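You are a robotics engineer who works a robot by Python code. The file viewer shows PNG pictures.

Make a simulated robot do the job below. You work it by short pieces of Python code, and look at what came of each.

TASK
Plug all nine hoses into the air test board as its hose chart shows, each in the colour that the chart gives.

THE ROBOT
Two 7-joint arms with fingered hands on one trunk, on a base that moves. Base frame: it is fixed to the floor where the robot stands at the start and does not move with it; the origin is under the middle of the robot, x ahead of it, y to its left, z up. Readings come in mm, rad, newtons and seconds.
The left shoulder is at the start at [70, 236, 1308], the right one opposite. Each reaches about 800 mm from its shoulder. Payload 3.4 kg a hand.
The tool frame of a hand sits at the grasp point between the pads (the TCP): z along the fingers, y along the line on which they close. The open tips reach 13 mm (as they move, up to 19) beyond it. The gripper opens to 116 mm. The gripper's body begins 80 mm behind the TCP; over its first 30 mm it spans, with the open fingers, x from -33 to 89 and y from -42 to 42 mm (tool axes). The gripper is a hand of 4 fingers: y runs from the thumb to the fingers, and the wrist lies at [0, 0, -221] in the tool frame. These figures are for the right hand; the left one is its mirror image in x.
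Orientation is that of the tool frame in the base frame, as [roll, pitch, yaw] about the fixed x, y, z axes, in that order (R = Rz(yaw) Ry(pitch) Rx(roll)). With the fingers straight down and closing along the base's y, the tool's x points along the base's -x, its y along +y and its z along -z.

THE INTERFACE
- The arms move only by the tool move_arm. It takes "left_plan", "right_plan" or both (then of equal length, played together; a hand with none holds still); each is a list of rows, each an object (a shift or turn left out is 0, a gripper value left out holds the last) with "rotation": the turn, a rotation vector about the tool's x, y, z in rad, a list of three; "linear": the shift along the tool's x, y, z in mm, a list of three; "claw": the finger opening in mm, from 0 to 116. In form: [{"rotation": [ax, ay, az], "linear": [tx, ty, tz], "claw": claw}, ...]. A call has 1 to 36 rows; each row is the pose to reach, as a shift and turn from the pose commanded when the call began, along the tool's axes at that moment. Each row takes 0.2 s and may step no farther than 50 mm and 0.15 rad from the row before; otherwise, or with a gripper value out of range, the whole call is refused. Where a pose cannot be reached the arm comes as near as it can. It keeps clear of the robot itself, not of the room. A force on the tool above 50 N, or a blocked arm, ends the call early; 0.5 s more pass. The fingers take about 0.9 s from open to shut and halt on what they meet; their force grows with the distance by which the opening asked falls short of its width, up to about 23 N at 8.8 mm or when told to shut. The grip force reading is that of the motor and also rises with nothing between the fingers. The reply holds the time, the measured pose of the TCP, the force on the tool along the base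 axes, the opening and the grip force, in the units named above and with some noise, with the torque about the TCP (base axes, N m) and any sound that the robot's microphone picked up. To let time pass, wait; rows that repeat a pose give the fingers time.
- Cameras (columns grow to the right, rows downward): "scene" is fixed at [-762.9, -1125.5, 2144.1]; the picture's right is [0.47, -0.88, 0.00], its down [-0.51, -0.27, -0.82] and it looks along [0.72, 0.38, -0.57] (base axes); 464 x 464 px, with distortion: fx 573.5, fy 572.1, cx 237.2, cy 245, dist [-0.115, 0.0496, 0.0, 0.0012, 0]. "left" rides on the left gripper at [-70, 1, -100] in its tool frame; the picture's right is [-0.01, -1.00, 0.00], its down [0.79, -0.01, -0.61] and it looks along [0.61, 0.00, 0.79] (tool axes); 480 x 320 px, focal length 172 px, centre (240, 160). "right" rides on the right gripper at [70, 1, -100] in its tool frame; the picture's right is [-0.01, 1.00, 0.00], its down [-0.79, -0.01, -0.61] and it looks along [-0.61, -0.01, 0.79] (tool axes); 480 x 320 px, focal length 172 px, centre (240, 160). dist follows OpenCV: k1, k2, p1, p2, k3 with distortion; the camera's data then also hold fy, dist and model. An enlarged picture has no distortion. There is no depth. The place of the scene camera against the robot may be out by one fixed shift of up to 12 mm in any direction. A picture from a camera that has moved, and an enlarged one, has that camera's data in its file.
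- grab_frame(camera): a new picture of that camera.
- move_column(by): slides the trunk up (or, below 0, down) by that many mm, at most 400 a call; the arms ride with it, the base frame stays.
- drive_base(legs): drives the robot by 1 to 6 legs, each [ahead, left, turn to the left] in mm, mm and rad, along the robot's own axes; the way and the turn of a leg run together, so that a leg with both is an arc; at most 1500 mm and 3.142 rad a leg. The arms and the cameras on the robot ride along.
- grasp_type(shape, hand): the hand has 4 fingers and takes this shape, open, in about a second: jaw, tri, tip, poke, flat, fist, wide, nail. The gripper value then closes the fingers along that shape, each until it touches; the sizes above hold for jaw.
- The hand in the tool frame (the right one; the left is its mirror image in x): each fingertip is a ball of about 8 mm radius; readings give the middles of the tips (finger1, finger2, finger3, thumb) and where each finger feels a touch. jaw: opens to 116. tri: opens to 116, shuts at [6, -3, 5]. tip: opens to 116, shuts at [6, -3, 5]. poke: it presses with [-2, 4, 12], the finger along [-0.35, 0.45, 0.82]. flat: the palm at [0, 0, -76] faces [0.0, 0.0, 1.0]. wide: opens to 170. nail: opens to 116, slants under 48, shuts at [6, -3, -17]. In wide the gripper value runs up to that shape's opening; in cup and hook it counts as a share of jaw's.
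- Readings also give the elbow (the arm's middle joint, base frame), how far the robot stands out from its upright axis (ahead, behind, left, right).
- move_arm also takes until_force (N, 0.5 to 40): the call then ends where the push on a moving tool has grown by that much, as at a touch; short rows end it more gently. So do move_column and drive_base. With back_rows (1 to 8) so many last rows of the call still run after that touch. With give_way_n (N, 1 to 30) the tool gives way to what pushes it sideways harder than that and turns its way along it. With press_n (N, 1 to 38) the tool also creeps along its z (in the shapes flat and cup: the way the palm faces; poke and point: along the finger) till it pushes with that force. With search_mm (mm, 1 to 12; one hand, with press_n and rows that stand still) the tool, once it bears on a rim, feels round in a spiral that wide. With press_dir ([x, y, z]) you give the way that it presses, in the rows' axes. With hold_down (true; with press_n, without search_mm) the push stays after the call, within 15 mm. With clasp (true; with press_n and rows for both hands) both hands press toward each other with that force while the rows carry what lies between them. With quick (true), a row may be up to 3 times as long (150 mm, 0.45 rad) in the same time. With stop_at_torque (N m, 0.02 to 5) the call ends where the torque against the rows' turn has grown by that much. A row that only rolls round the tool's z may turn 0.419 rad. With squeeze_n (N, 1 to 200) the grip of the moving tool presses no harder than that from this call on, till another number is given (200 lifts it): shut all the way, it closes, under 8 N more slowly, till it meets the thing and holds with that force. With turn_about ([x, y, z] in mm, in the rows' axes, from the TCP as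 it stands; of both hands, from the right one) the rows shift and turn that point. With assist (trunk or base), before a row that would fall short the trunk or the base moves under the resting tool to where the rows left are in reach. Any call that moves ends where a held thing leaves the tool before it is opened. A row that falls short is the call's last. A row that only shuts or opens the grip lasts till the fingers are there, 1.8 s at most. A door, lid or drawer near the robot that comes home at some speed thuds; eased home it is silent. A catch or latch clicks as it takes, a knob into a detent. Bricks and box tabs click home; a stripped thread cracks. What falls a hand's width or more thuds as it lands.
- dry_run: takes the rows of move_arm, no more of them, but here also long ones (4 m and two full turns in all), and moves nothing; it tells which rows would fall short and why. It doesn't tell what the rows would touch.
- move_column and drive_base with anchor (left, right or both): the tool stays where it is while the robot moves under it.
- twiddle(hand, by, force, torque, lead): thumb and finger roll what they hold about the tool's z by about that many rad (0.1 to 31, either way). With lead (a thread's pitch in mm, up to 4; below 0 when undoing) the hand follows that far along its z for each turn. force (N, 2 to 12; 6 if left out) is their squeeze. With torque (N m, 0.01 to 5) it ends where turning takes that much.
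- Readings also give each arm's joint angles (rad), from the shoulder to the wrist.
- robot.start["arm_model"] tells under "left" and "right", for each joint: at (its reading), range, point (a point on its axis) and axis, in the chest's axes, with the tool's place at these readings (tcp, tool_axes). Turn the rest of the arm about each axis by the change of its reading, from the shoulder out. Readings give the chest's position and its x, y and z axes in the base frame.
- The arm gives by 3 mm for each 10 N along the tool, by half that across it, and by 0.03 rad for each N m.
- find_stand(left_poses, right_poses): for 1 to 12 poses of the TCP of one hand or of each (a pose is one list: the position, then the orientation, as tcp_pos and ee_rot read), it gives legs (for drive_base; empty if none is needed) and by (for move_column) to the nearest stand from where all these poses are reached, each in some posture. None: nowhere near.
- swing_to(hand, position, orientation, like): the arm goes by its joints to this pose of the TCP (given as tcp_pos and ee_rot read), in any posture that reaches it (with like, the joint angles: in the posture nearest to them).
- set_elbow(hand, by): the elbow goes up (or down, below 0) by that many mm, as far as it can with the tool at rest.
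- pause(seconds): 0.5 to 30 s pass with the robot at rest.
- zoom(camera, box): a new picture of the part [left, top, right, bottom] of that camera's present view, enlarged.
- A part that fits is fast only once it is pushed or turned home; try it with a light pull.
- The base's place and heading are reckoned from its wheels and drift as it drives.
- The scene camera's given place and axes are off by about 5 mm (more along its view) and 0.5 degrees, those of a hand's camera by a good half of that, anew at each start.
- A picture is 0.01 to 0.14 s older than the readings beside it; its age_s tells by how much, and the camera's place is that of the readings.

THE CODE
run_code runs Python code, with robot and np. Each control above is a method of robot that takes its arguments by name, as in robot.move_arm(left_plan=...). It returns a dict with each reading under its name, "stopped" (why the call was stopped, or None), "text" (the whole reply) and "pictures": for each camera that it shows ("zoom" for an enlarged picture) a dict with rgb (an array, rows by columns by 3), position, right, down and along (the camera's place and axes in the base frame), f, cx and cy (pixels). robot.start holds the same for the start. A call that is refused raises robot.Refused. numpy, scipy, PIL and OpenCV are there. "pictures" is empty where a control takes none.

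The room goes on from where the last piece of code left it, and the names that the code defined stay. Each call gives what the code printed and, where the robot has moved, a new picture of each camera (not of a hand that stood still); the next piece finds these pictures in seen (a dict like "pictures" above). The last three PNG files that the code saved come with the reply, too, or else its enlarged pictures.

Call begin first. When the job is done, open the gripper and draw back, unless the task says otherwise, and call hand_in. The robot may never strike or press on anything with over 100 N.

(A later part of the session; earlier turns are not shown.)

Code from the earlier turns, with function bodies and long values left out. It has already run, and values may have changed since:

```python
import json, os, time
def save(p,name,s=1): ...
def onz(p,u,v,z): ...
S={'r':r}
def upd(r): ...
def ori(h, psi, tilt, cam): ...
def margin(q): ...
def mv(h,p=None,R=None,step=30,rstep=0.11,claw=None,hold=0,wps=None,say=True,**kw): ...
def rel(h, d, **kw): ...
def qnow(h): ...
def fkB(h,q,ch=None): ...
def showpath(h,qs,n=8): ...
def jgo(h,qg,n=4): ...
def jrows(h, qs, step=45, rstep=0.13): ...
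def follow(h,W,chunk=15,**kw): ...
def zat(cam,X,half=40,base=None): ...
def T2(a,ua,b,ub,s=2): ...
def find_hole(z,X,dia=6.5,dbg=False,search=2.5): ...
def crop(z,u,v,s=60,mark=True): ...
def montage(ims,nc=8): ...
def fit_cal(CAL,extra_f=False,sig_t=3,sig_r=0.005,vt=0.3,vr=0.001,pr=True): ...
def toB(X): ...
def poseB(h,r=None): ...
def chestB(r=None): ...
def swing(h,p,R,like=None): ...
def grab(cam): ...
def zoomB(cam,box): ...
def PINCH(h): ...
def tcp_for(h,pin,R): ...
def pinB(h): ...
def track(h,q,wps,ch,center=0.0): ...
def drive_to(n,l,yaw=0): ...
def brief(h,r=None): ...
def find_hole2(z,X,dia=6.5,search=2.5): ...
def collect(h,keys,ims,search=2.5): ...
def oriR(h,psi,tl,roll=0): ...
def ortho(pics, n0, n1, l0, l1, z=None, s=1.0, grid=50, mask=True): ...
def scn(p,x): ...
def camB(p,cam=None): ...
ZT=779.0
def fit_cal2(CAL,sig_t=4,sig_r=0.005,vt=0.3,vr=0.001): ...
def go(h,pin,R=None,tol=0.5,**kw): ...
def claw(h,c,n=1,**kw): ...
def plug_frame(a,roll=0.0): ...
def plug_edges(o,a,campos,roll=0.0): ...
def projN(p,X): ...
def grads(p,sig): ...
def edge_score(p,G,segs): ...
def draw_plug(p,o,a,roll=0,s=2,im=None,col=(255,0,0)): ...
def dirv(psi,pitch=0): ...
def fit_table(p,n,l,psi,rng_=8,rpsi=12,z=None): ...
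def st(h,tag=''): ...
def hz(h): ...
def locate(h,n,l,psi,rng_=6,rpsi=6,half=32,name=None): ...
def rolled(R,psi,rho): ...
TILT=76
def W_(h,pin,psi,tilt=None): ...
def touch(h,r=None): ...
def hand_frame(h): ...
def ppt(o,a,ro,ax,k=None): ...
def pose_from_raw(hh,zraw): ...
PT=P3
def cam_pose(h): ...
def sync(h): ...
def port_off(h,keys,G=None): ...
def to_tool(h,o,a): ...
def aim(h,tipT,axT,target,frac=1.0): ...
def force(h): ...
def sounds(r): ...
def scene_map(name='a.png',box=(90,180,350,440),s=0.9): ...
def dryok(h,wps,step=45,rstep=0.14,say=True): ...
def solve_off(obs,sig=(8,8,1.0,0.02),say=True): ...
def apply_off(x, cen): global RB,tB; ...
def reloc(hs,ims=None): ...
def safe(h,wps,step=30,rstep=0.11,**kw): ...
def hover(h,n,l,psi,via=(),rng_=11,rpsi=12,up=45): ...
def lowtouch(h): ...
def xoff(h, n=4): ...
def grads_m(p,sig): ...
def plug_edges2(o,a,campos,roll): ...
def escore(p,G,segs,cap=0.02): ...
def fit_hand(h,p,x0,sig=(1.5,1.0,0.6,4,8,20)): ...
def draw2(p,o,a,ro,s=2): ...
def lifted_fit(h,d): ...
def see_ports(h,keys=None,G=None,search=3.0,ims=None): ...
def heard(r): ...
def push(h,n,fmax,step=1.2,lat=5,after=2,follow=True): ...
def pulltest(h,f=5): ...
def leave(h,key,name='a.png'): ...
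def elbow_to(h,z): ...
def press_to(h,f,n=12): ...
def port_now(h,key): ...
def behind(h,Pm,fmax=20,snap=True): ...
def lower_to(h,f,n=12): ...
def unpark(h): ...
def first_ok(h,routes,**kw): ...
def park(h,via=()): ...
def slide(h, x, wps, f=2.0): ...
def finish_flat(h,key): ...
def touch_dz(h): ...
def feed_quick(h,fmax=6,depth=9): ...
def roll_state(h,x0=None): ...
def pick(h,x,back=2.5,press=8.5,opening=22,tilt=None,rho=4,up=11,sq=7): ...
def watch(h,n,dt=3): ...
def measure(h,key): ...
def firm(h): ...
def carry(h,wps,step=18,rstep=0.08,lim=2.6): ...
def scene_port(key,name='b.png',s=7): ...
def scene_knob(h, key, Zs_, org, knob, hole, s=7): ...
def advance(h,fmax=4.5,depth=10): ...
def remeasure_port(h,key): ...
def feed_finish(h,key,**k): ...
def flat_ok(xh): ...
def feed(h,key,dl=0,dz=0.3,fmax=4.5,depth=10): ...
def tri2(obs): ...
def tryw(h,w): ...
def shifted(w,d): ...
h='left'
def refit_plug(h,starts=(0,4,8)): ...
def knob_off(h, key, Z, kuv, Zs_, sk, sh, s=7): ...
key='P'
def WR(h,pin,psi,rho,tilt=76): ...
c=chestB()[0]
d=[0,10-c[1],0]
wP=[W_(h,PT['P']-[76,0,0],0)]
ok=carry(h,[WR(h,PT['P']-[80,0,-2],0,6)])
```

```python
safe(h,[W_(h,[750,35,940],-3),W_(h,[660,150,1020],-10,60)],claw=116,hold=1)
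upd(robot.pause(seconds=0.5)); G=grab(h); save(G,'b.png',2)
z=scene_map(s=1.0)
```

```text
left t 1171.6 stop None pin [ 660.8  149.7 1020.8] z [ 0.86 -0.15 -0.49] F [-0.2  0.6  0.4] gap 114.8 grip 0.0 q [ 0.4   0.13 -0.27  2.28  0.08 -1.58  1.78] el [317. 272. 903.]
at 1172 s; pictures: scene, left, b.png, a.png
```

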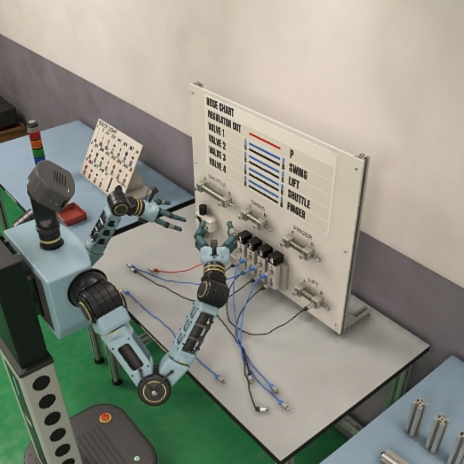

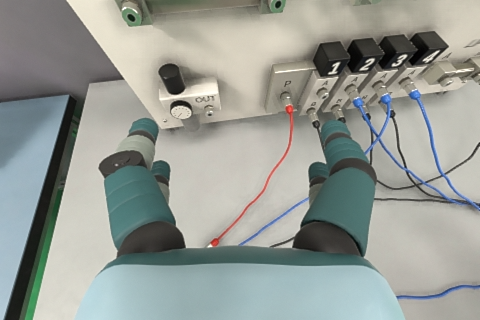

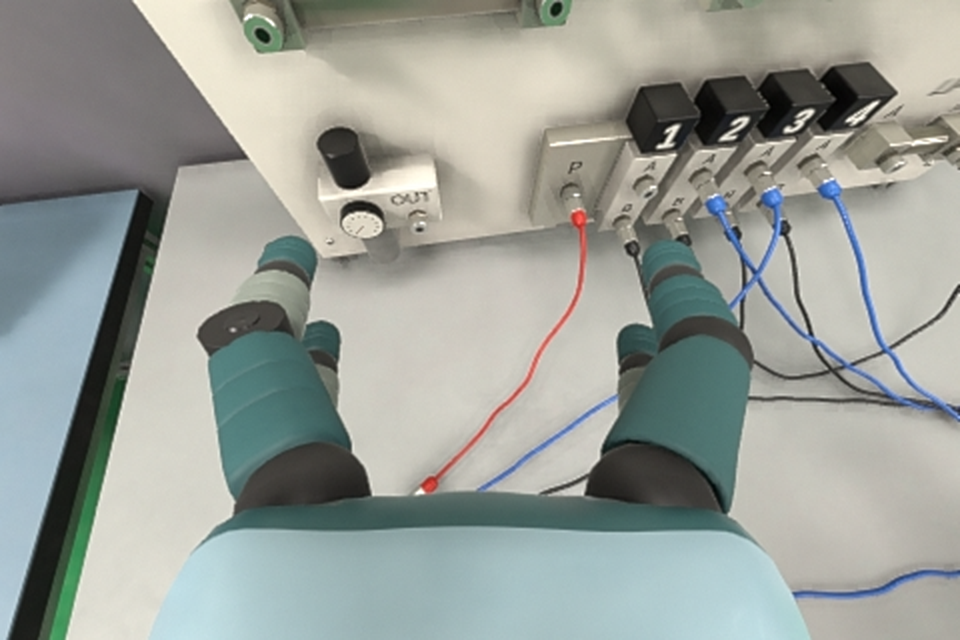

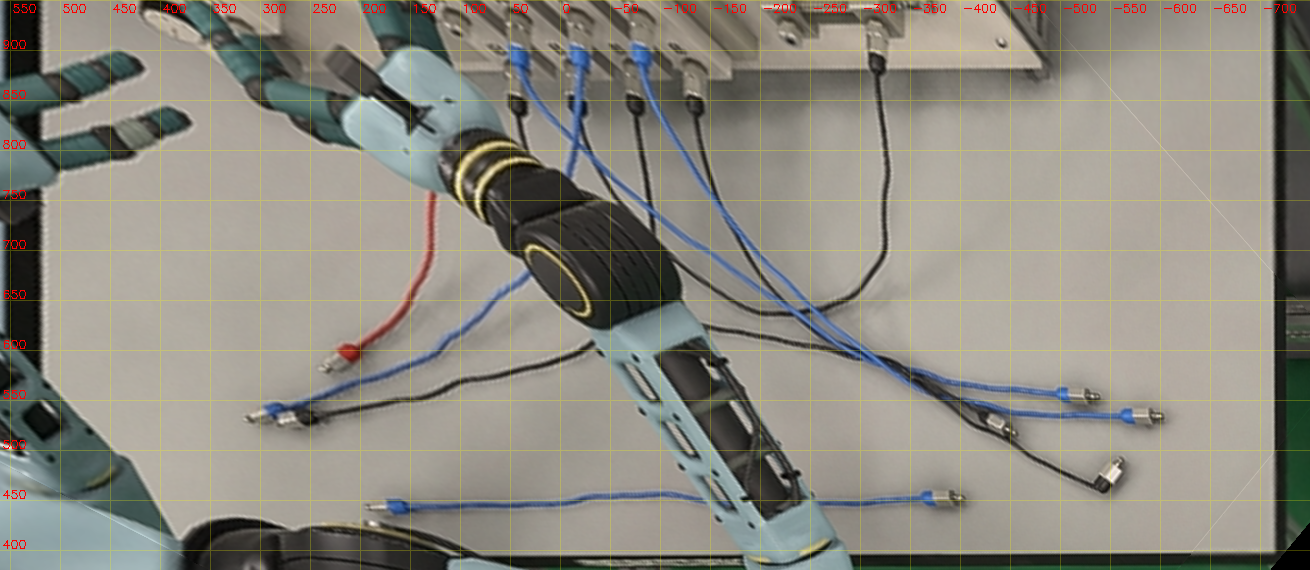

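```python
park('left'); drive_to(115,215)
h='right'; unpark(h)
safe(h,[W_(h,[640,200,940],35,72)],claw=116,hold=1)
ims=[]; x=reloc([h],ims); print(chestB()[0])
for ps,tl in [(120,60),(110,60),(105,65),(100,76)]:
    print(ps,tl,dryok(h,[W_(h,[610,205,900],80,70),W_(h,[600,210,850],ps,tl),W_(h,[592,222,790],ps,tl),W_(h,[640,215,790],85,tl)]))
```

```text
route 0
left t 1174.5 stop None pin [ 625.8  129.1 1042.1] z [ 0.57 -0.82  0.04] F [-0.7  0.1 -0.8] gap 114.9 grip 0.0 q [ 0.09  0.31  0.1   2.14  1.49 -1.    0.79] el [238. 331. 889.]
left t 1175.3 stop None pin [ 625.7  129.6 1042.2] z [ 0.58 -0.81  0.03] F [ 0.3 -0.4 -0.1] gap 114.9 grip 0.0 q [ 0.08  0.48  0.03  2.14  1.58 -0.84  0.8 ] el [236. 372. 901.]
left t 1177.4 stop None pin [ 589.   227.2 1195.1] z [ 0.6  -0.73  0.31] F [0. 0. 0.] gap 114.9 grip 0.2 q [ 0.14  0.52  0.43  2.24  1.85 -0.89  0.94] el [246. 392. 918.]
chest [ 115.43  222.57 1144.4 ] yaw -0.26804437868862296 None
right t 1181.4 stop None pin [ 644.9   90.6 1052.9] z [0.71 0.7  0.09] F [ 0.4  0.3 -0.1] gap 59.7 grip 0.1 q [ 0.07  0.49 -0.02  2.18  1.39 -0.64  0.93] el [ 229. -146.  906.]
right t 1183.4 stop None pin [624.6 177.9 924.6] z [ 0.55  0.8  -0.25] F [ 0.  -0.3 -1. ] gap 59.7 grip 0.0 q [ 0.14  0.48 -0.33  2.05  1.16 -0.78  0.99] el [ 246. -130.  905.]
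right t 1184.8 stop None pin [639.8 200.  939.9] z [ 0.78  0.55 -0.3 ] F [-0.6  0.5  0.2] gap 116.0 grip 0.1 q [ 0.09  0.15 -0.41  2.17  0.32 -0.93  1.48] el [234. -45. 875.]
ports ['OUT'] off [ 1.31 -0.89  0.03] yaw mrad 0.0 sd [1.53 0.29 0.98] 20.0 max px 0.0
[ 113.11  223.78 1143.7 ]
120 60 True
110 60 True
105 65 True
100 76 True
at 1185 s; pictures: scene, right, left, 2110_zoom.png
```

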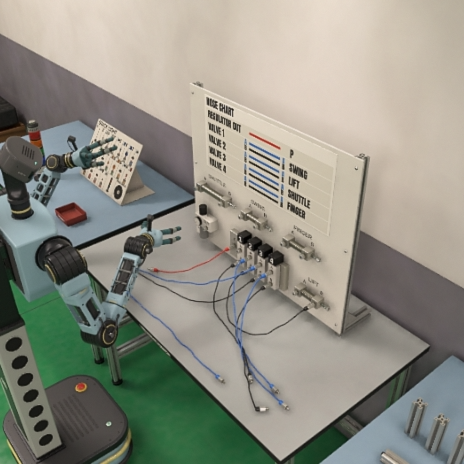

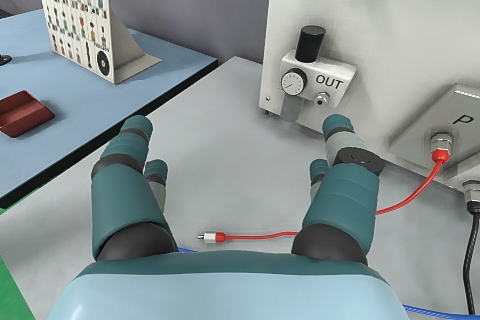

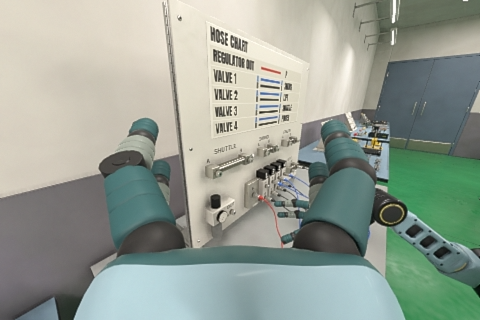

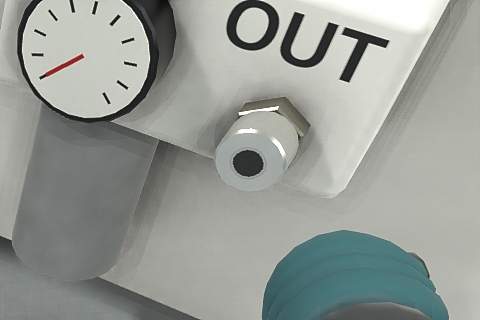

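```python
G=grab(h); a_=onz(G,215,238,786); b_=onz(G,198,237,786); print(a_,b_,np.degrees(np.arctan2(*(b_-a_)[1::-1])))
safe(h,[W_(h,[610,200,900],80,68),W_(h,[600,208,845],110,58)],claw=30,hold=1)
x=locate(h,a_[0],a_[1],120,12,16,40,'a.png'); print(toB(S['r']['right_elbow']))
save(zoomB('scene',(110,210,260,320)),'b.png',2)
```

```text
[597.49 219.29 786.  ] [584.42 240.83 786.  ] 121.24697744551202
right t 1188.6 stop None pin [599.8 206.7 845.6] z [-0.3   0.8  -0.53] F [0.4 0.4 0.2] gap 29.6 grip 0.0 q [ 0.74  0.29 -0.62  1.2   1.61 -1.58  0.16] el [378. -75. 964.]
plug [599.82 218.15 123.05] score 0.329
[378.22 -74.82 963.6 ]
at 1189 s; pictures: scene, right, a.png, b.png
```

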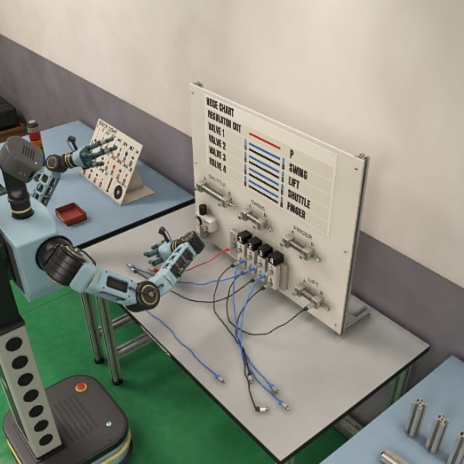

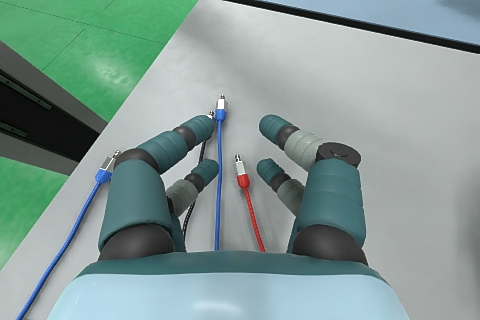

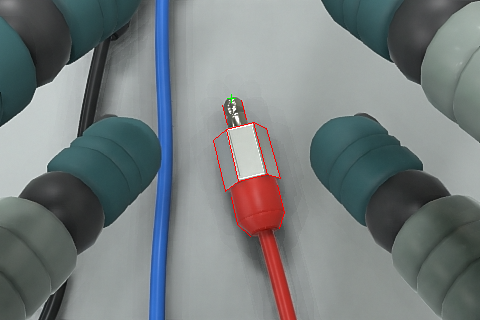

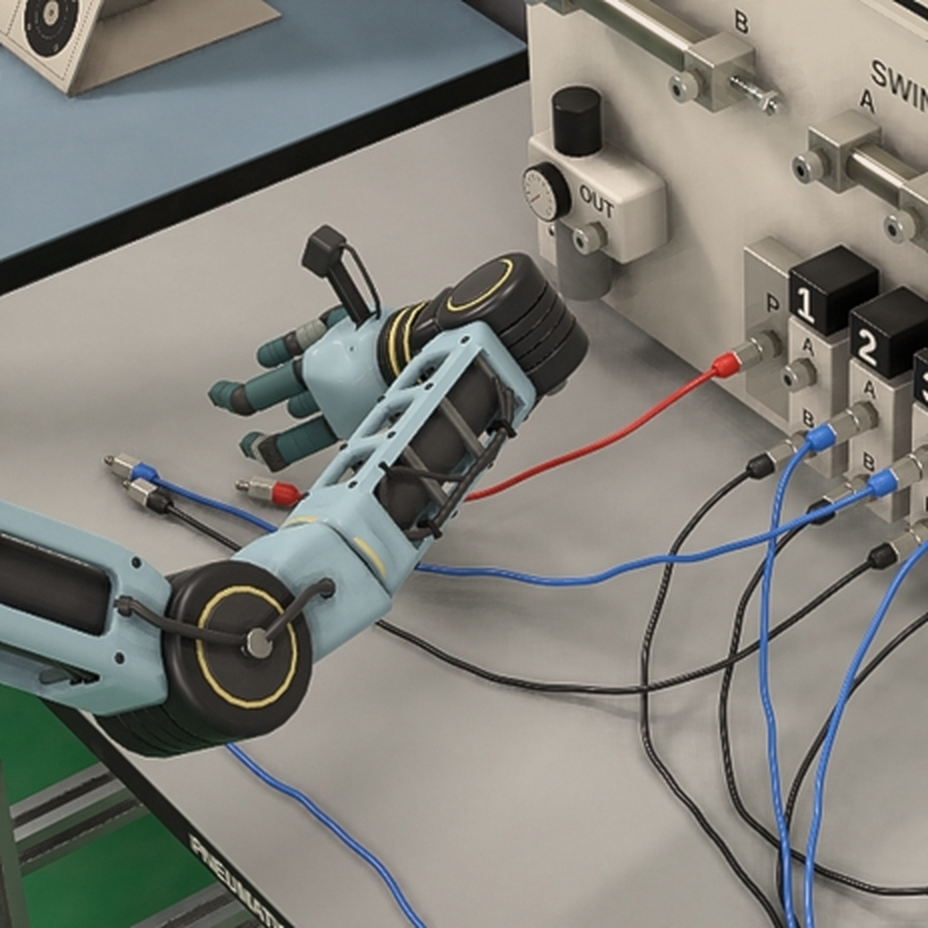

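```python
def slide(h,x,wps,f=2.0,tilt=None,tilt1=None,psi0=None,up=30):
    # straddle the plug from above and slide it; wps: (n,l,psi) of the hex rear
    tilt=tilt or TILT; tilt1=tilt1 or tilt
    sync(h); o=np.array([x[0],x[1],ZT+7]); R=ori(h,x[2] if psi0 is None else psi0,tilt,'front')
    go(h,o+[0,0,22],R,claw=8,step=15,hold=2,say=False); go(h,o+[0,0,12],R,step=3,hold=2,say=False); lower_to(h,f); st(h,'on')
    z=pinB(h)[2]; mv(h,wps=[W_(h,[n,l,z],ps,tilt+(tilt1-tilt)*(i+1)/len(wps)) for i,(n,l,ps) in enumerate(wps)],step=8,rstep=0.04,hold=2,say=False,until_force=10); st(h,'slid')
    rel(h,[0,0,up],step=8,hold=1,say=False); claw(h,30)
    return locate(h,*wps[-1],14,24,40,'a.png')
x=slide(h,x,[(622,218,100),(645,208,82)],tilt=60,tilt1=66,psi0=116)
save(zoomB('scene',(110,210,260,320)),'b.png',2)
```

```text
on t 1196.2 pin [598.1 219.1 792.5] F [0.1 0.4 2.1] gap 8.1 grip 0.1 tips [-18.8, 11.8, 4.6] [-18.7, -13.4, 4.8] right_touch: [-, [-21.7, 6.3, 6.0], [-21.2, -6.9, 6.6], -] 
slid t 1200.0 pin [645.5 206.3 791.4] F [-0.3  1.1  2.1] gap 8.1 grip 0.1 tips [-18.8, 11.8, 4.6] [-19.7, -12.0, 4.8] right_touch: [-, [-21.8, 7.2, 4.7], [-21.3, -7.3, 5.8], -] 
plug [643.71 205.75  85.78] score 0.323
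at 1203 s; pictures: scene, right, a.png, b.png
```

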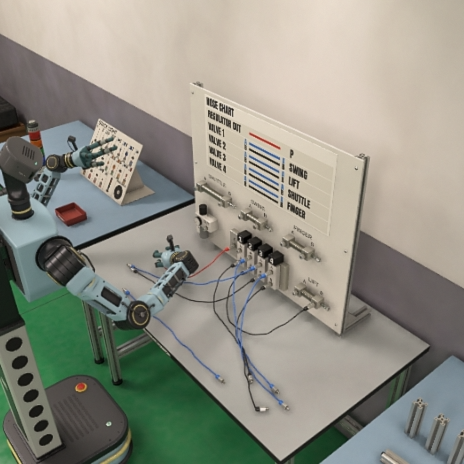

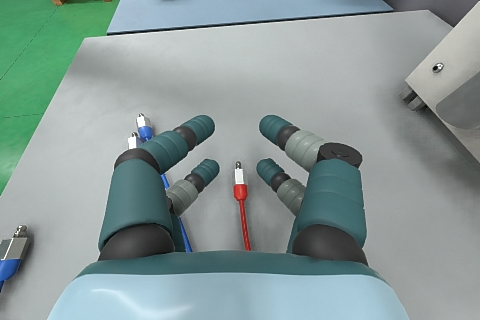

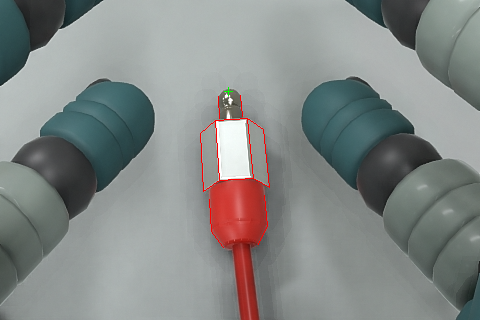

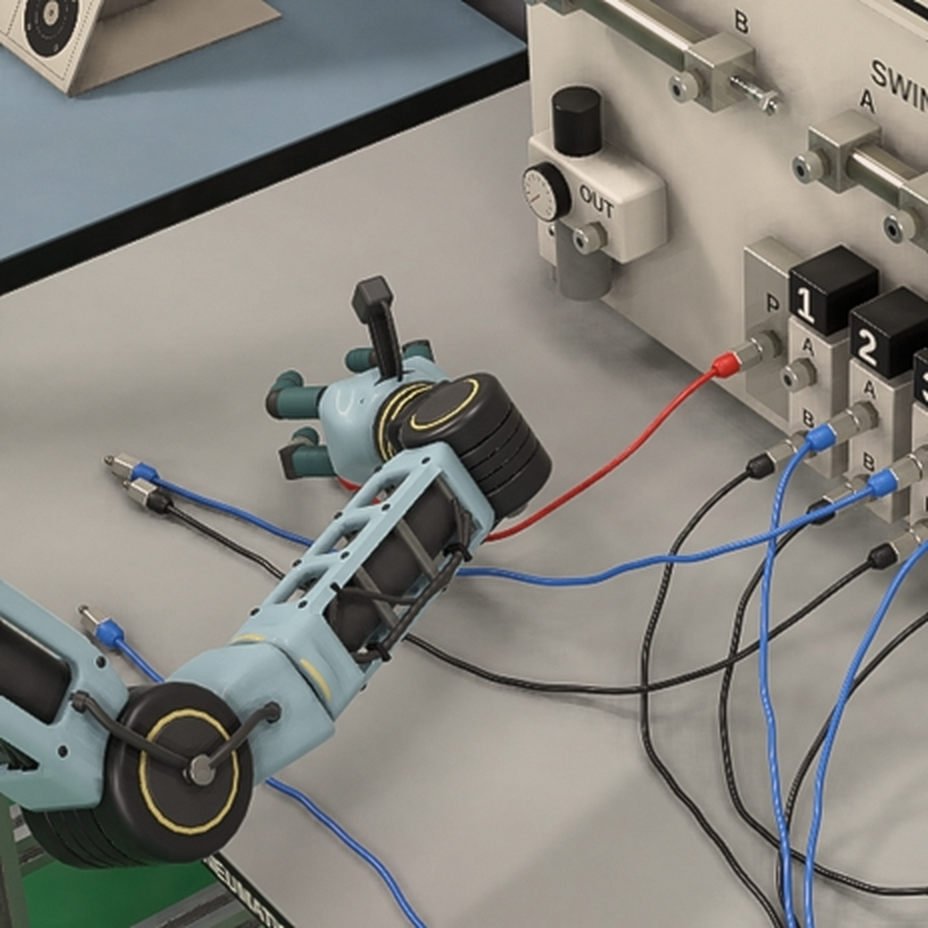

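```python
key='OUT'
wO=[W_(h,[660,205,835],70),W_(h,[700,200,880],35),W_(h,PT[key]-[76,0,0],0)]
print(dryok(h,[W_(h,[644,204,786],86)]+wO+[W_(h,PT[key]-[10,0,0],0,72)]))
def pick2(h,x,rho=4,back=3.5,**k):
    xh=pick(h,x,rho=rho,back=back,**k)
    if xh is not None and not flat_ok(xh) and abs(xh[2]-0.8)<2 and abs(xh[5])>6:
        os.replace('a.png','b.png')
        sg=-np.sign(xh[5]); psi=x[2]
        mv(h,*WR(h,pinB(h)+[0,0,4],psi,sg*14,S['tilt']),rstep=0.05,hold=2,say=False); xh=watch(h,2,1.5); print('rolled',sg)
    return xh
xh=pick2(h,x); print(xh,flat_ok(xh))
```

```text
True
refit [644.07 206.3   85.78] 0.337
down t 1209.4 pin [647.2 201.7 788.2] F [-1.5 -1.1  7.7] gap 20.5 grip 0.0 tips [-19.4, 17.9, 4.7] [-18.8, -18.8, 4.9] right_touch: [-, [-24.3, 20.9, 12.1], -, -] 
closed t 1210.6 pin [648.5 201.9 787.2] F [ 1.5 -1.4  7.4] gap 8.2 grip 0.0 tips [-19.2, 14.5, 5.4] [-19.8, -13.7, 5.0] right_touch: [-, [-23.8, 15.1, 12.4], [-20.1, -6.9, 6.3], -] 
offset -0.1374999999999993
 t 1215.4 pin [644.7 203.4 793.3] F [-0.3  0.3 -0.1] gap 7.0 grip 6.6 tips [-19.2, 13.0, 4.3] [-19.2, -12.6, 5.4] right_touch: [-, [-18.3, 7.8, 4.9], [-20.4, -7.1, 5.0], -] 
   in hand [  1.55  -0.05   0.53   0.32  -0.83 -25.42]
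[  1.55  -0.05   0.53   0.32  -0.83 -25.42] True
at 1215 s; pictures: scene, right, a.png
```

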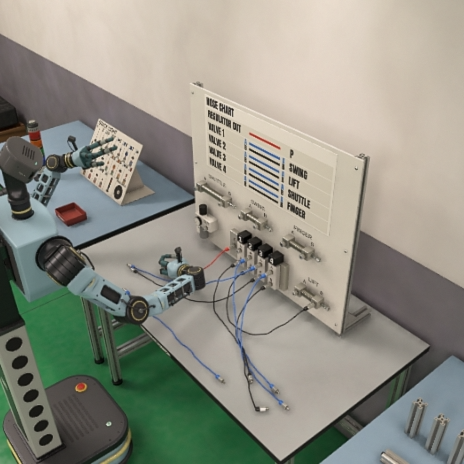

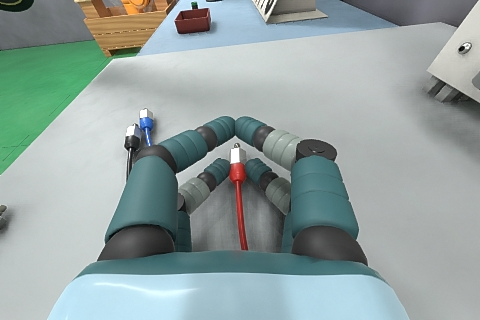

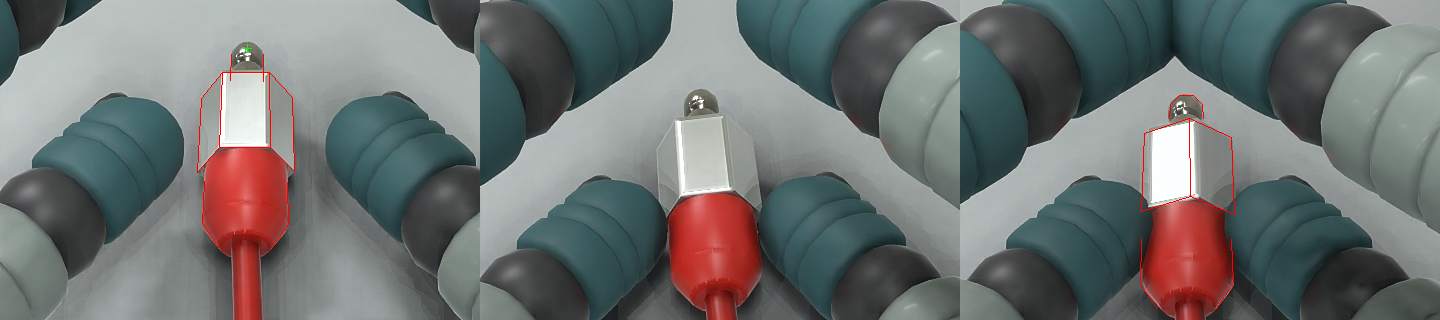

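```python
ok=carry(h,wO); print(ok)
if ok: print(measure(h,key))
```

```text
at [661. 205. 837.] F [ 0.4 -0.3  0.1] dz -0.05000000000000071 [-18.1, 7.3, 5.0] [-20.0, -6.9, 4.9] [] 
  at [702. 199. 879.] F [ 0.4 -0.4 -0.2] dz 0.5 [-17.7, 7.1, 4.0] [-19.3, -6.9, 5.3] [] 
  at [739. 185. 901.] F [ 0.2 -0.   0.1] dz 0.8500000000000014 [-17.1, 7.1, 4.3] [-19.2, -7.9, 5.3] [] 
True
 t 1223.3 pin [738.7 185.  901.3] F [-0.1  0.5 -0.1] gap 7.0 grip 6.6 tips [-19.2, 13.0, 4.3] [-18.6, -12.2, 5.5] right_touch: [-, [-18.4, 7.4, 4.3], [-18.4, -6.6, 5.4], -] 
ports ['OUT', '1A'] off [ 0.92 -0.37 -0.49] yaw mrad -3.2 sd [0.23 0.18 0.16] 1.9 max px 0.2
in hand [  1.32  -0.31   0.91   0.05   2.45 -26.87] 0.628
tip-port [-49.04   0.89   2.52] axis [ 1.   -0.    0.05]
0.6276423477377888
at 1223 s; pictures: scene, right, c.png, a.png
```

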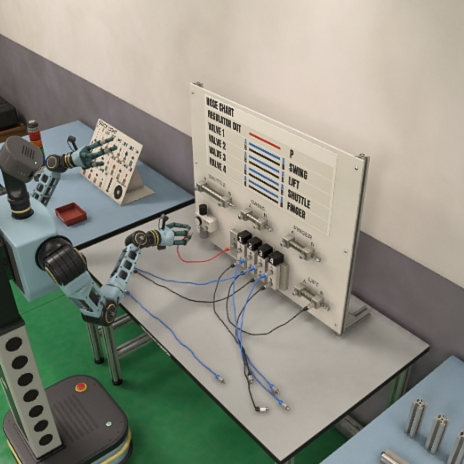

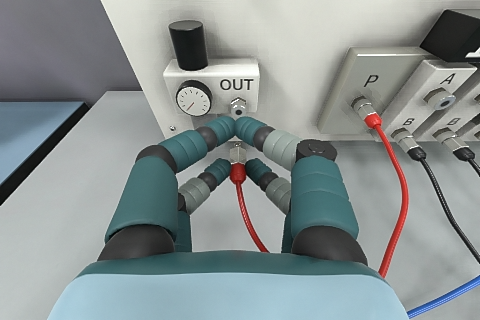

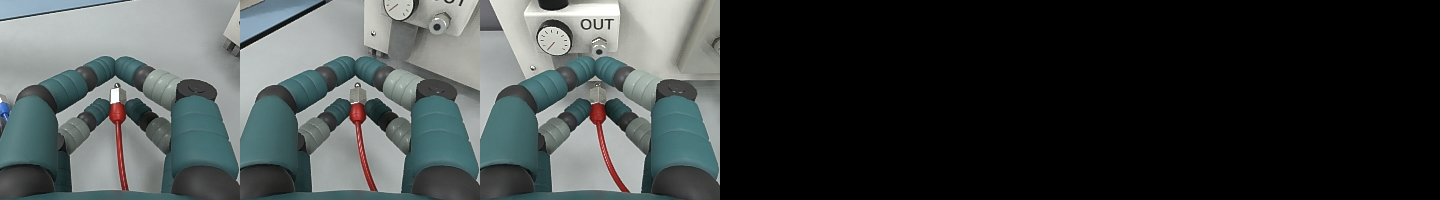

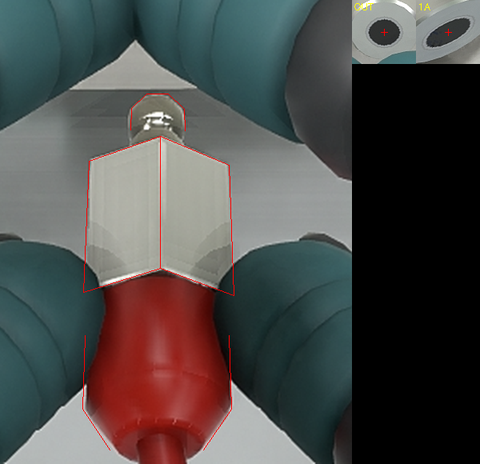

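```python
print(feed_finish(h,key))
```

```text
refit [  1.29  -0.26   0.99  -0.24   2.1  -25.7 ] 0.609 0.612
stand-off [-6.75 -1.59  1.24] []
after [-0.5   0.22 -1.85] F [-2.48 -0.6  -0.22] [] True
None
at 1231 s; pictures: scene, right, c.png, a.png
```

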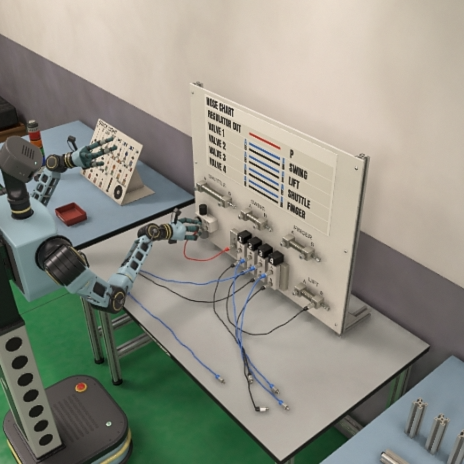

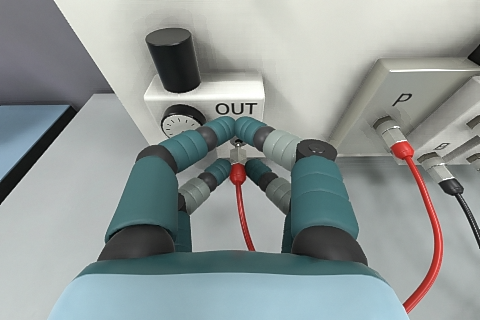

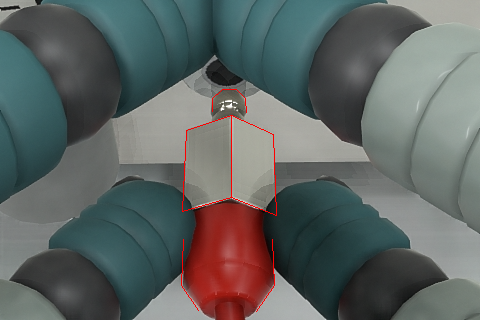

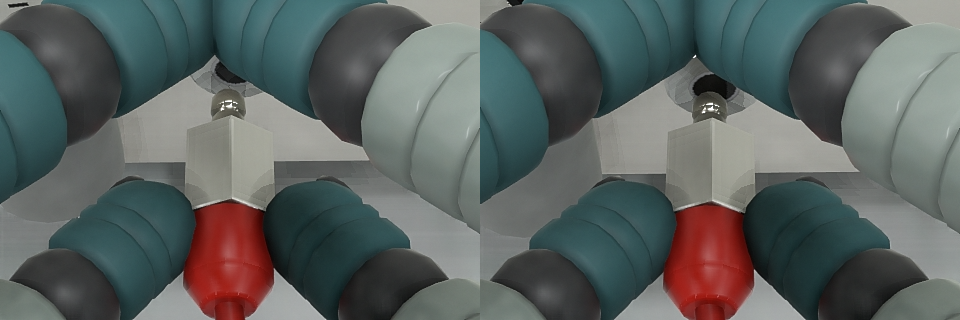

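```python
def retry(h,key,dz=0.2,dl=0,backoff=3):
    p,R=poseB(h); rel(h,[-backoff,0,0],hold=2,say=False); upd(robot.pause(seconds=0.5)); p,R=sync(h)
    e=p+R@S['tipT']-S['P']; c=np.array([0,dl-e[1],dz-e[2]]); print('e',e)
    if np.linalg.norm(c)>0.4: rel(h,np.clip(c,-4,4),hold=2,say=False)
    upd(robot.pause(seconds=0.5)); p,R=sync(h); print('e',p+R@S['tipT']-S['P'])
    dd=advance(h)
    if dd[0]>3.0 and abs(S['xh2'][5])>18:
        os.replace('a.png','b.png'); return finish_flat(h,key)
print(retry(h,key))
```

```text
e [-2.76  0.74 -1.62]
e [-2.53 -0.5  -0.61]
after [3.07 0.73 0.36] F [-2.    0.28  0.11] [] True
sq t 1242.0 pin [791.9 184.3 899.9] F [-1.6  0.2 -0. ] gap 7.7 grip 22.9 tips [-19.3, 12.0, 4.1] [-18.2, -11.3, 4.3] right_touch: [-, [-18.3, 6.4, 4.3], [-19.7, -7.3, 3.9], -] 
-2.7/0.4/-0.3 | -4.0/0.3/-0.4 | -6.1/0.3/-0.3 | -7.1/-0.8/0.1 | -9.6/-0.4/-0.1 | -10.2/-0.2/0.0 | -11.9/-0.4/0.1 | -10.8/0.1/0.1 ['heard: snap'] | -9.7/0.2/0.7 | -10.7/0.1/0.1
 t 1249.3 pin [801.4 182.9 901.7] F [-10.7   0.1   0.1] gap 7.8 grip 23.1 tips [-18.5, 11.2, 4.3] [-18.2, -11.3, 4.3] right_touch: [-, [-17.3, 6.5, 3.3], [-19.2, -7.3, 4.1], -] 
pull [np.float64(-8.0), np.float64(-1.5), np.float64(2.4), np.float64(4.0), np.float64(5.8)]
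press [1.3, -4.5, -7.6, -11.8, -12.6, -13.3]
DONE ['1B', '2A', '2B', '3A', '3B', '4A', '4B', 'LiB', 'OUT', 'P']
True
at 1262 s; pictures: scene, right, b.png, a.png
```

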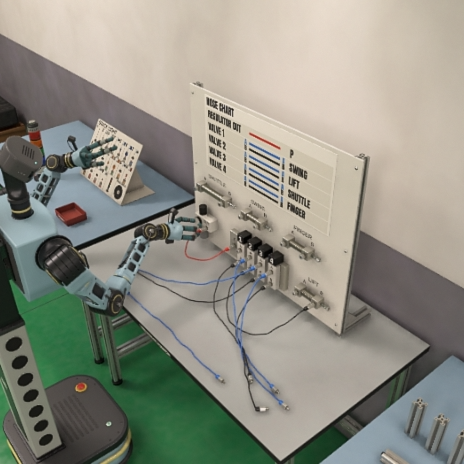

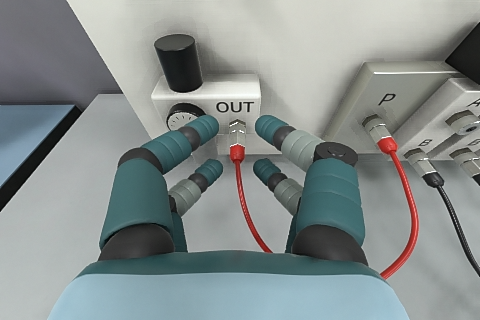

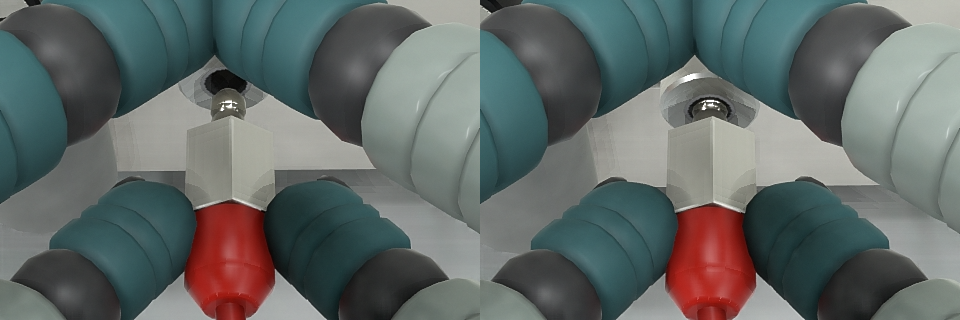

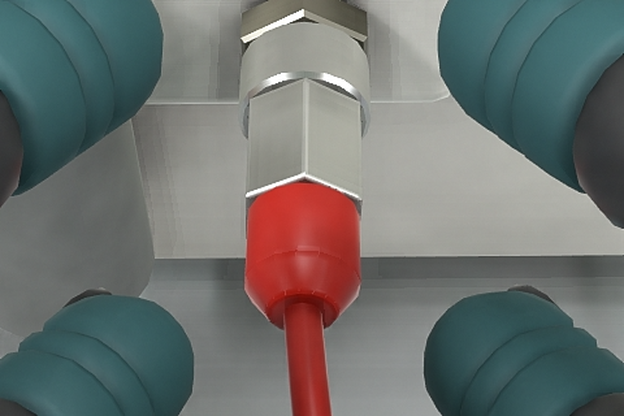

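```python
safe(h,[W_(h,[735,183,945],3),W_(h,[640,200,970],30,72)],claw=116,hold=1)
drive_to(95,35)
ims=[]; x=reloc([h],ims); print(chestB()[0])
key='1A'
w0=[W_(h,[520,120,920],65),W_(h,[446,157,850],90),W_(h,[446,170,786],90)]
w1=[W_(h,[480,150,850],75),W_(h,[600,60,930],35),W_(h,PT[key]-[76,0,-5],0)]
print(dryok(h,w0),dryok(h,w0+w1+[W_(h,PT[key]-[10,0,0],0,70)]))
```

```text
right t 1264.3 stop None pin [641.  198.8 972.7] z [ 0.82  0.48 -0.31] F [-0.3  0.6 -0.9] gap 114.9 grip 0.0 q [ 0.25  0.28 -0.53  2.22  0.18 -1.02  1.81] el [272. -80. 893.]
chest [  96.1   32.6 1144.3] yaw -0.21163788634958797 None
ports ['1A'] off [ 1.32 -3.65  0.03] yaw mrad 0.0 sd [1.45 0.25 0.99] 20.0 max px 0.0
[  94.71   35.9  1144.3 ]
True True
at 1267 s; pictures: scene, right, left, 2242_zoom.png
```

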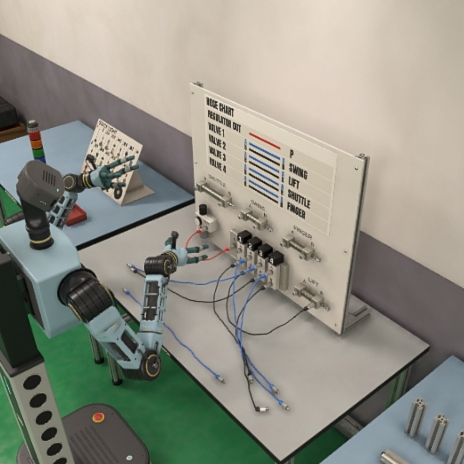

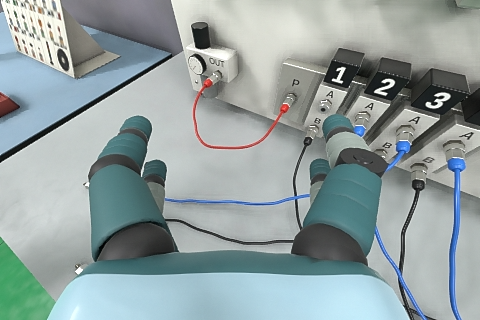

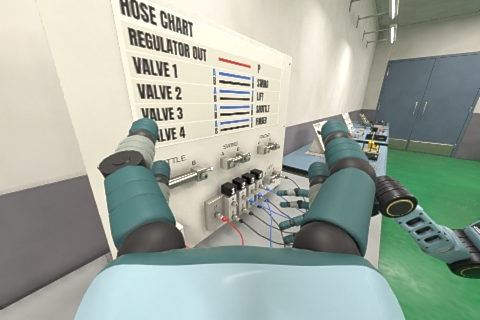

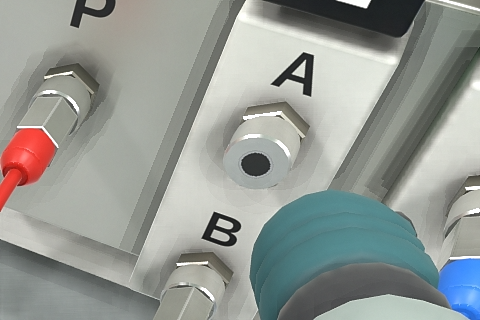

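```python
x=hover(h,446,172,90,via=[W_(h,[520,120,920],65)],rng_=14,rpsi=15); print(toB(S['r']['right_elbow']))
```

```text
right t 1269.7 stop None pin [446.3 157.7 831. ] z [ 0.    0.97 -0.24] F [ 0.5  0.1 -0.4] gap 31.2 grip 0.0 q [ 0.43  0.51 -1.08  1.83  1.71 -0.58  0.41] el [ 277. -310.  923.]
plug [446.14 171.82  90.91] score 0.34
[ 276.99 -310.43  922.8 ]
at 1270 s; pictures: scene, right, a.png
```

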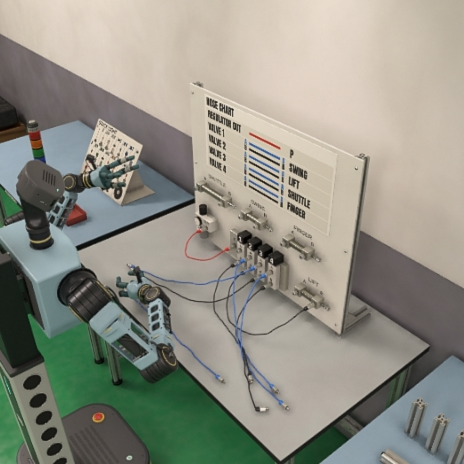

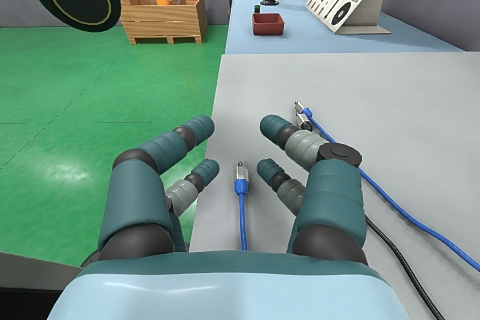

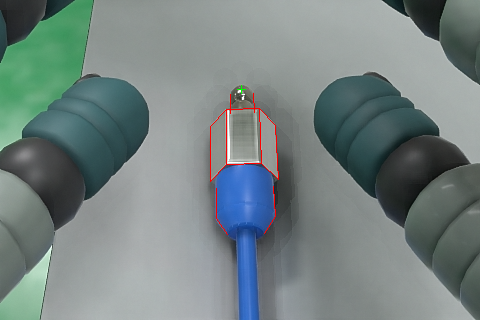

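```python
xh=pick2(h,x); print(xh,flat_ok(xh))
if flat_ok(xh):
    os.replace('a.png','b.png')
    ok=carry(h,[W_(h,[470,165,835],86),W_(h,[570,140,885],65),W_(h,[680,60,935],30),W_(h,PT[key]-[76,0,-8],0)]); print(ok)
    if ok: print(measure(h,key))
```

```text
refit [447.64 171.64  90.8 ] 0.355
down t 1277.2 pin [450.  169.8 788.3] F [-0.2 -0.1  8.9] gap 22.4 grip 0.1 tips [-18.8, 18.7, 3.7] [-19.2, -18.7, 6.0] right_touch: [-, [-24.3, 19.6, 11.5], -, -] 
closed t 1278.4 pin [450.1 168.6 786.9] F [ 1.8 -1.   9.1] gap 10.5 grip 0.1 tips [-18.6, 15.9, 4.8] [-18.9, -10.3, 2.5] right_touch: [-, [-21.4, 13.8, 8.8], [-19.6, -6.2, 4.5], -] 
offset 0.22500000000000142
 t 1284.3 pin [447.6 168.1 792.5] F [ 0.3 -0.1  0.1] gap 8.3 grip 7.0 tips [-19.4, 13.4, 5.2] [-19.3, -13.0, 5.2] right_touch: [-, [-17.8, 6.8, 4.6], [-20.2, -9.0, 5.3], -] 
   in hand [  1.33   0.02   1.22  -0.4   -0.56 -24.82]
[  1.33   0.02   1.22  -0.4   -0.56 -24.82] True
  at [473. 166. 836.] F [-0.3 -0.3  0.1] dz 0.10000000000000142 [-18.0, 6.8, 5.1] [-19.8, -8.1, 5.3] [] 
  at [569. 140. 885.] F [ 0.4 -0.2 -0.5] dz 0.1999999999999993 [-17.8, 6.2, 4.5] [-19.8, -6.5, 4.6] [] 
  at [680.  60. 936.] F [ 0.9 -0.6 -0.5] dz 0.5500000000000007 [-18.0, 6.8, 5.4] [-18.9, -7.2, 5.2] [] 
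  at [736. -31. 919.] F [ 0.4 -0.1 -0.4] dz 0.5 [-18.2, 6.8, 5.9] [-18.8, -7.2, 5.4] [] 
True
 t 1294.0 pin [736.6 -30.1 919.5] F [-0.1 -0.1 -0.3] gap 8.3 grip 7.3 tips [-19.0, 12.2, 5.0] [-19.3, -13.0, 5.2] right_touch: [-, [-17.8, 7.8, 5.0], [-19.1, -7.4, 5.1], -] 
no port seen
False
at 1294 s; pictures: scene, right, b.png, c.png, a.png
```

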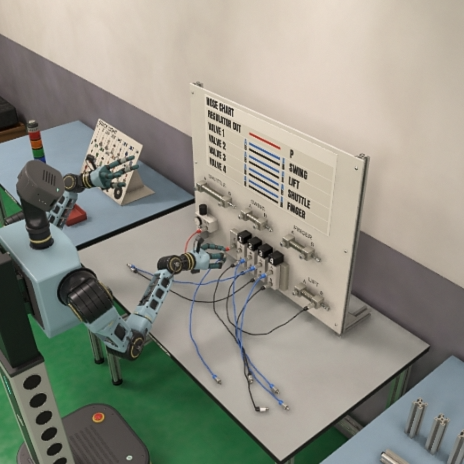

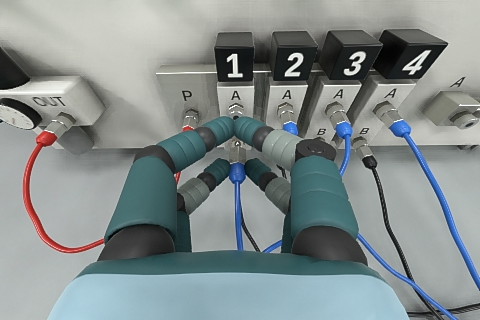

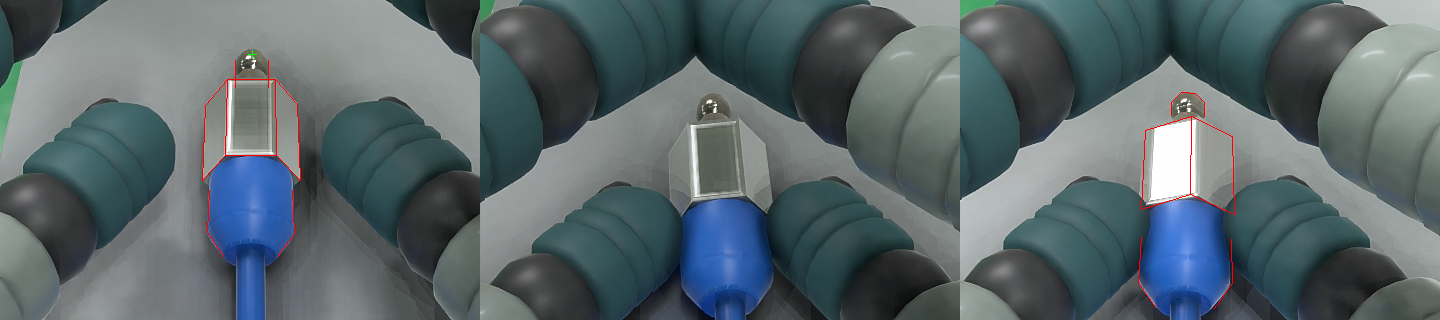

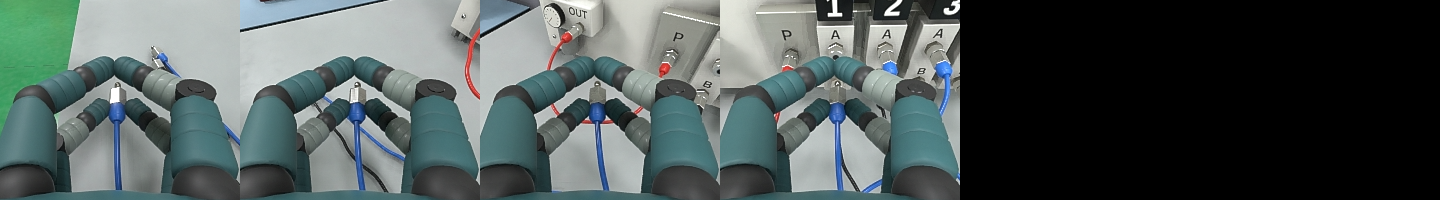

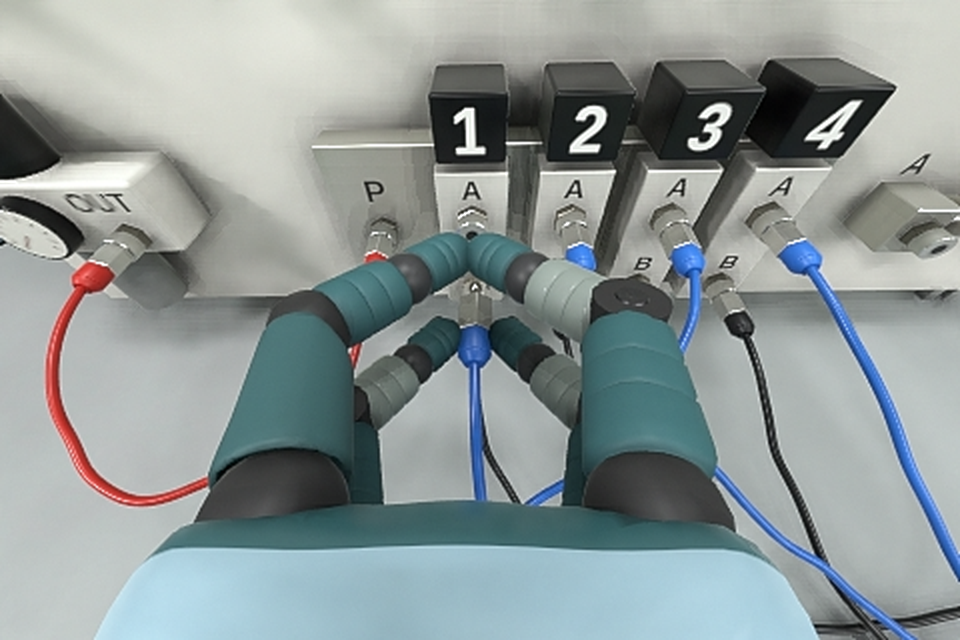

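```python
go(h,PT[key]-[80,0,2],hold=2,step=8,say=False)
print(measure(h,key))
```

```text
t 1295.3 pin [732.9 -29.5 911.9] F [-0.2  0.2 -0.2] gap 8.3 grip 7.0 tips [-19.0, 12.2, 5.0] [-19.3, -13.0, 5.2] right_touch: [-, [-17.6, 7.3, 5.4], [-18.8, -7.2, 5.0], -] 
ports ['1A'] off [-0.18  0.61 -0.03] yaw mrad 0.0 sd [1.31 0.19 0.9 ] 5.0 max px 0.0
in hand [  1.75   0.04   1.48  -0.53   2.97 -24.97] 0.607
tip-port [-51.07  -0.93   2.82] axis [ 1.   -0.01  0.05]
0.6072929534742166
at 1295 s; pictures: scene, right, a.png
```

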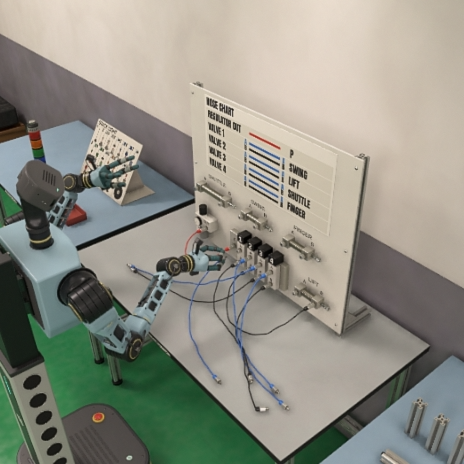

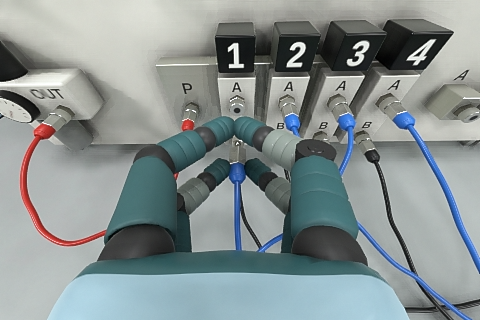

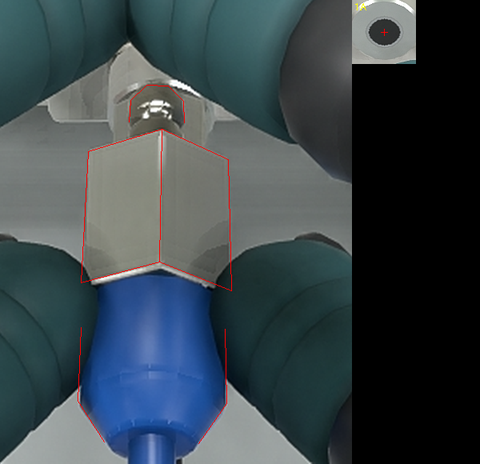

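```python
print(feed_finish(h,key))
```

```text
refit [  1.74   0.05   1.49  -0.35   3.97 -25.14] 0.594 0.597
stand-off [-3.94  1.1   0.03] []
after [ 3.46 -0.08 -0.73] F [-0.09  0.52  0.25] [] True
sq t 1308.2 pin [786.5 -29.7 911. ] F [0.2 0.6 0.1] gap 8.5 grip 22.7 tips [-19.0, 12.2, 5.0] [-19.2, -11.3, 3.5] right_touch: [-, [-17.7, 7.7, 4.3], [-19.6, -6.4, 4.8], -] 
-0.7/0.6/-0.3 | -3.5/0.8/-0.3 | -5.8/0.6/0.1 | -6.3/0.1/-0.1 | -7.5/0.5/-0.1 | -9.3/0.3/-0.1 | -10.0/0.1/-0.3 | -11.2/0.2/0.2 | -12.7/-0.1/0.3 | -14.1/-0.5/0.2 | -11.1/0.2/0.5 ['heard: snap'] | -12.4/-0.6/0.6 | -14.4/-0.0/0.3
 t 1317.6 pin [795.5 -28.1 912.5] F [-14.4  -0.    0.3] gap 8.6 grip 23.0 tips [-18.5, 12.1, 4.5] [-19.1, -11.0, 4.1] right_touch: [-, [-18.7, 7.1, 4.0], [-19.3, -7.3, 3.7], -] 
pull [np.float64(-10.5), np.float64(-6.4), np.float64(-1.3), np.float64(2.8), np.float64(3.9), np.float64(6.5)]
press [0.2, -3.7, -6.8, -11.0, -13.9]
DONE ['1A', '1B', '2A', '2B', '3A', '3B', '4A', '4B', 'LiB', 'OUT', 'P']
True
at 1330 s; pictures: scene, right, c.png, b.png, a.png
```

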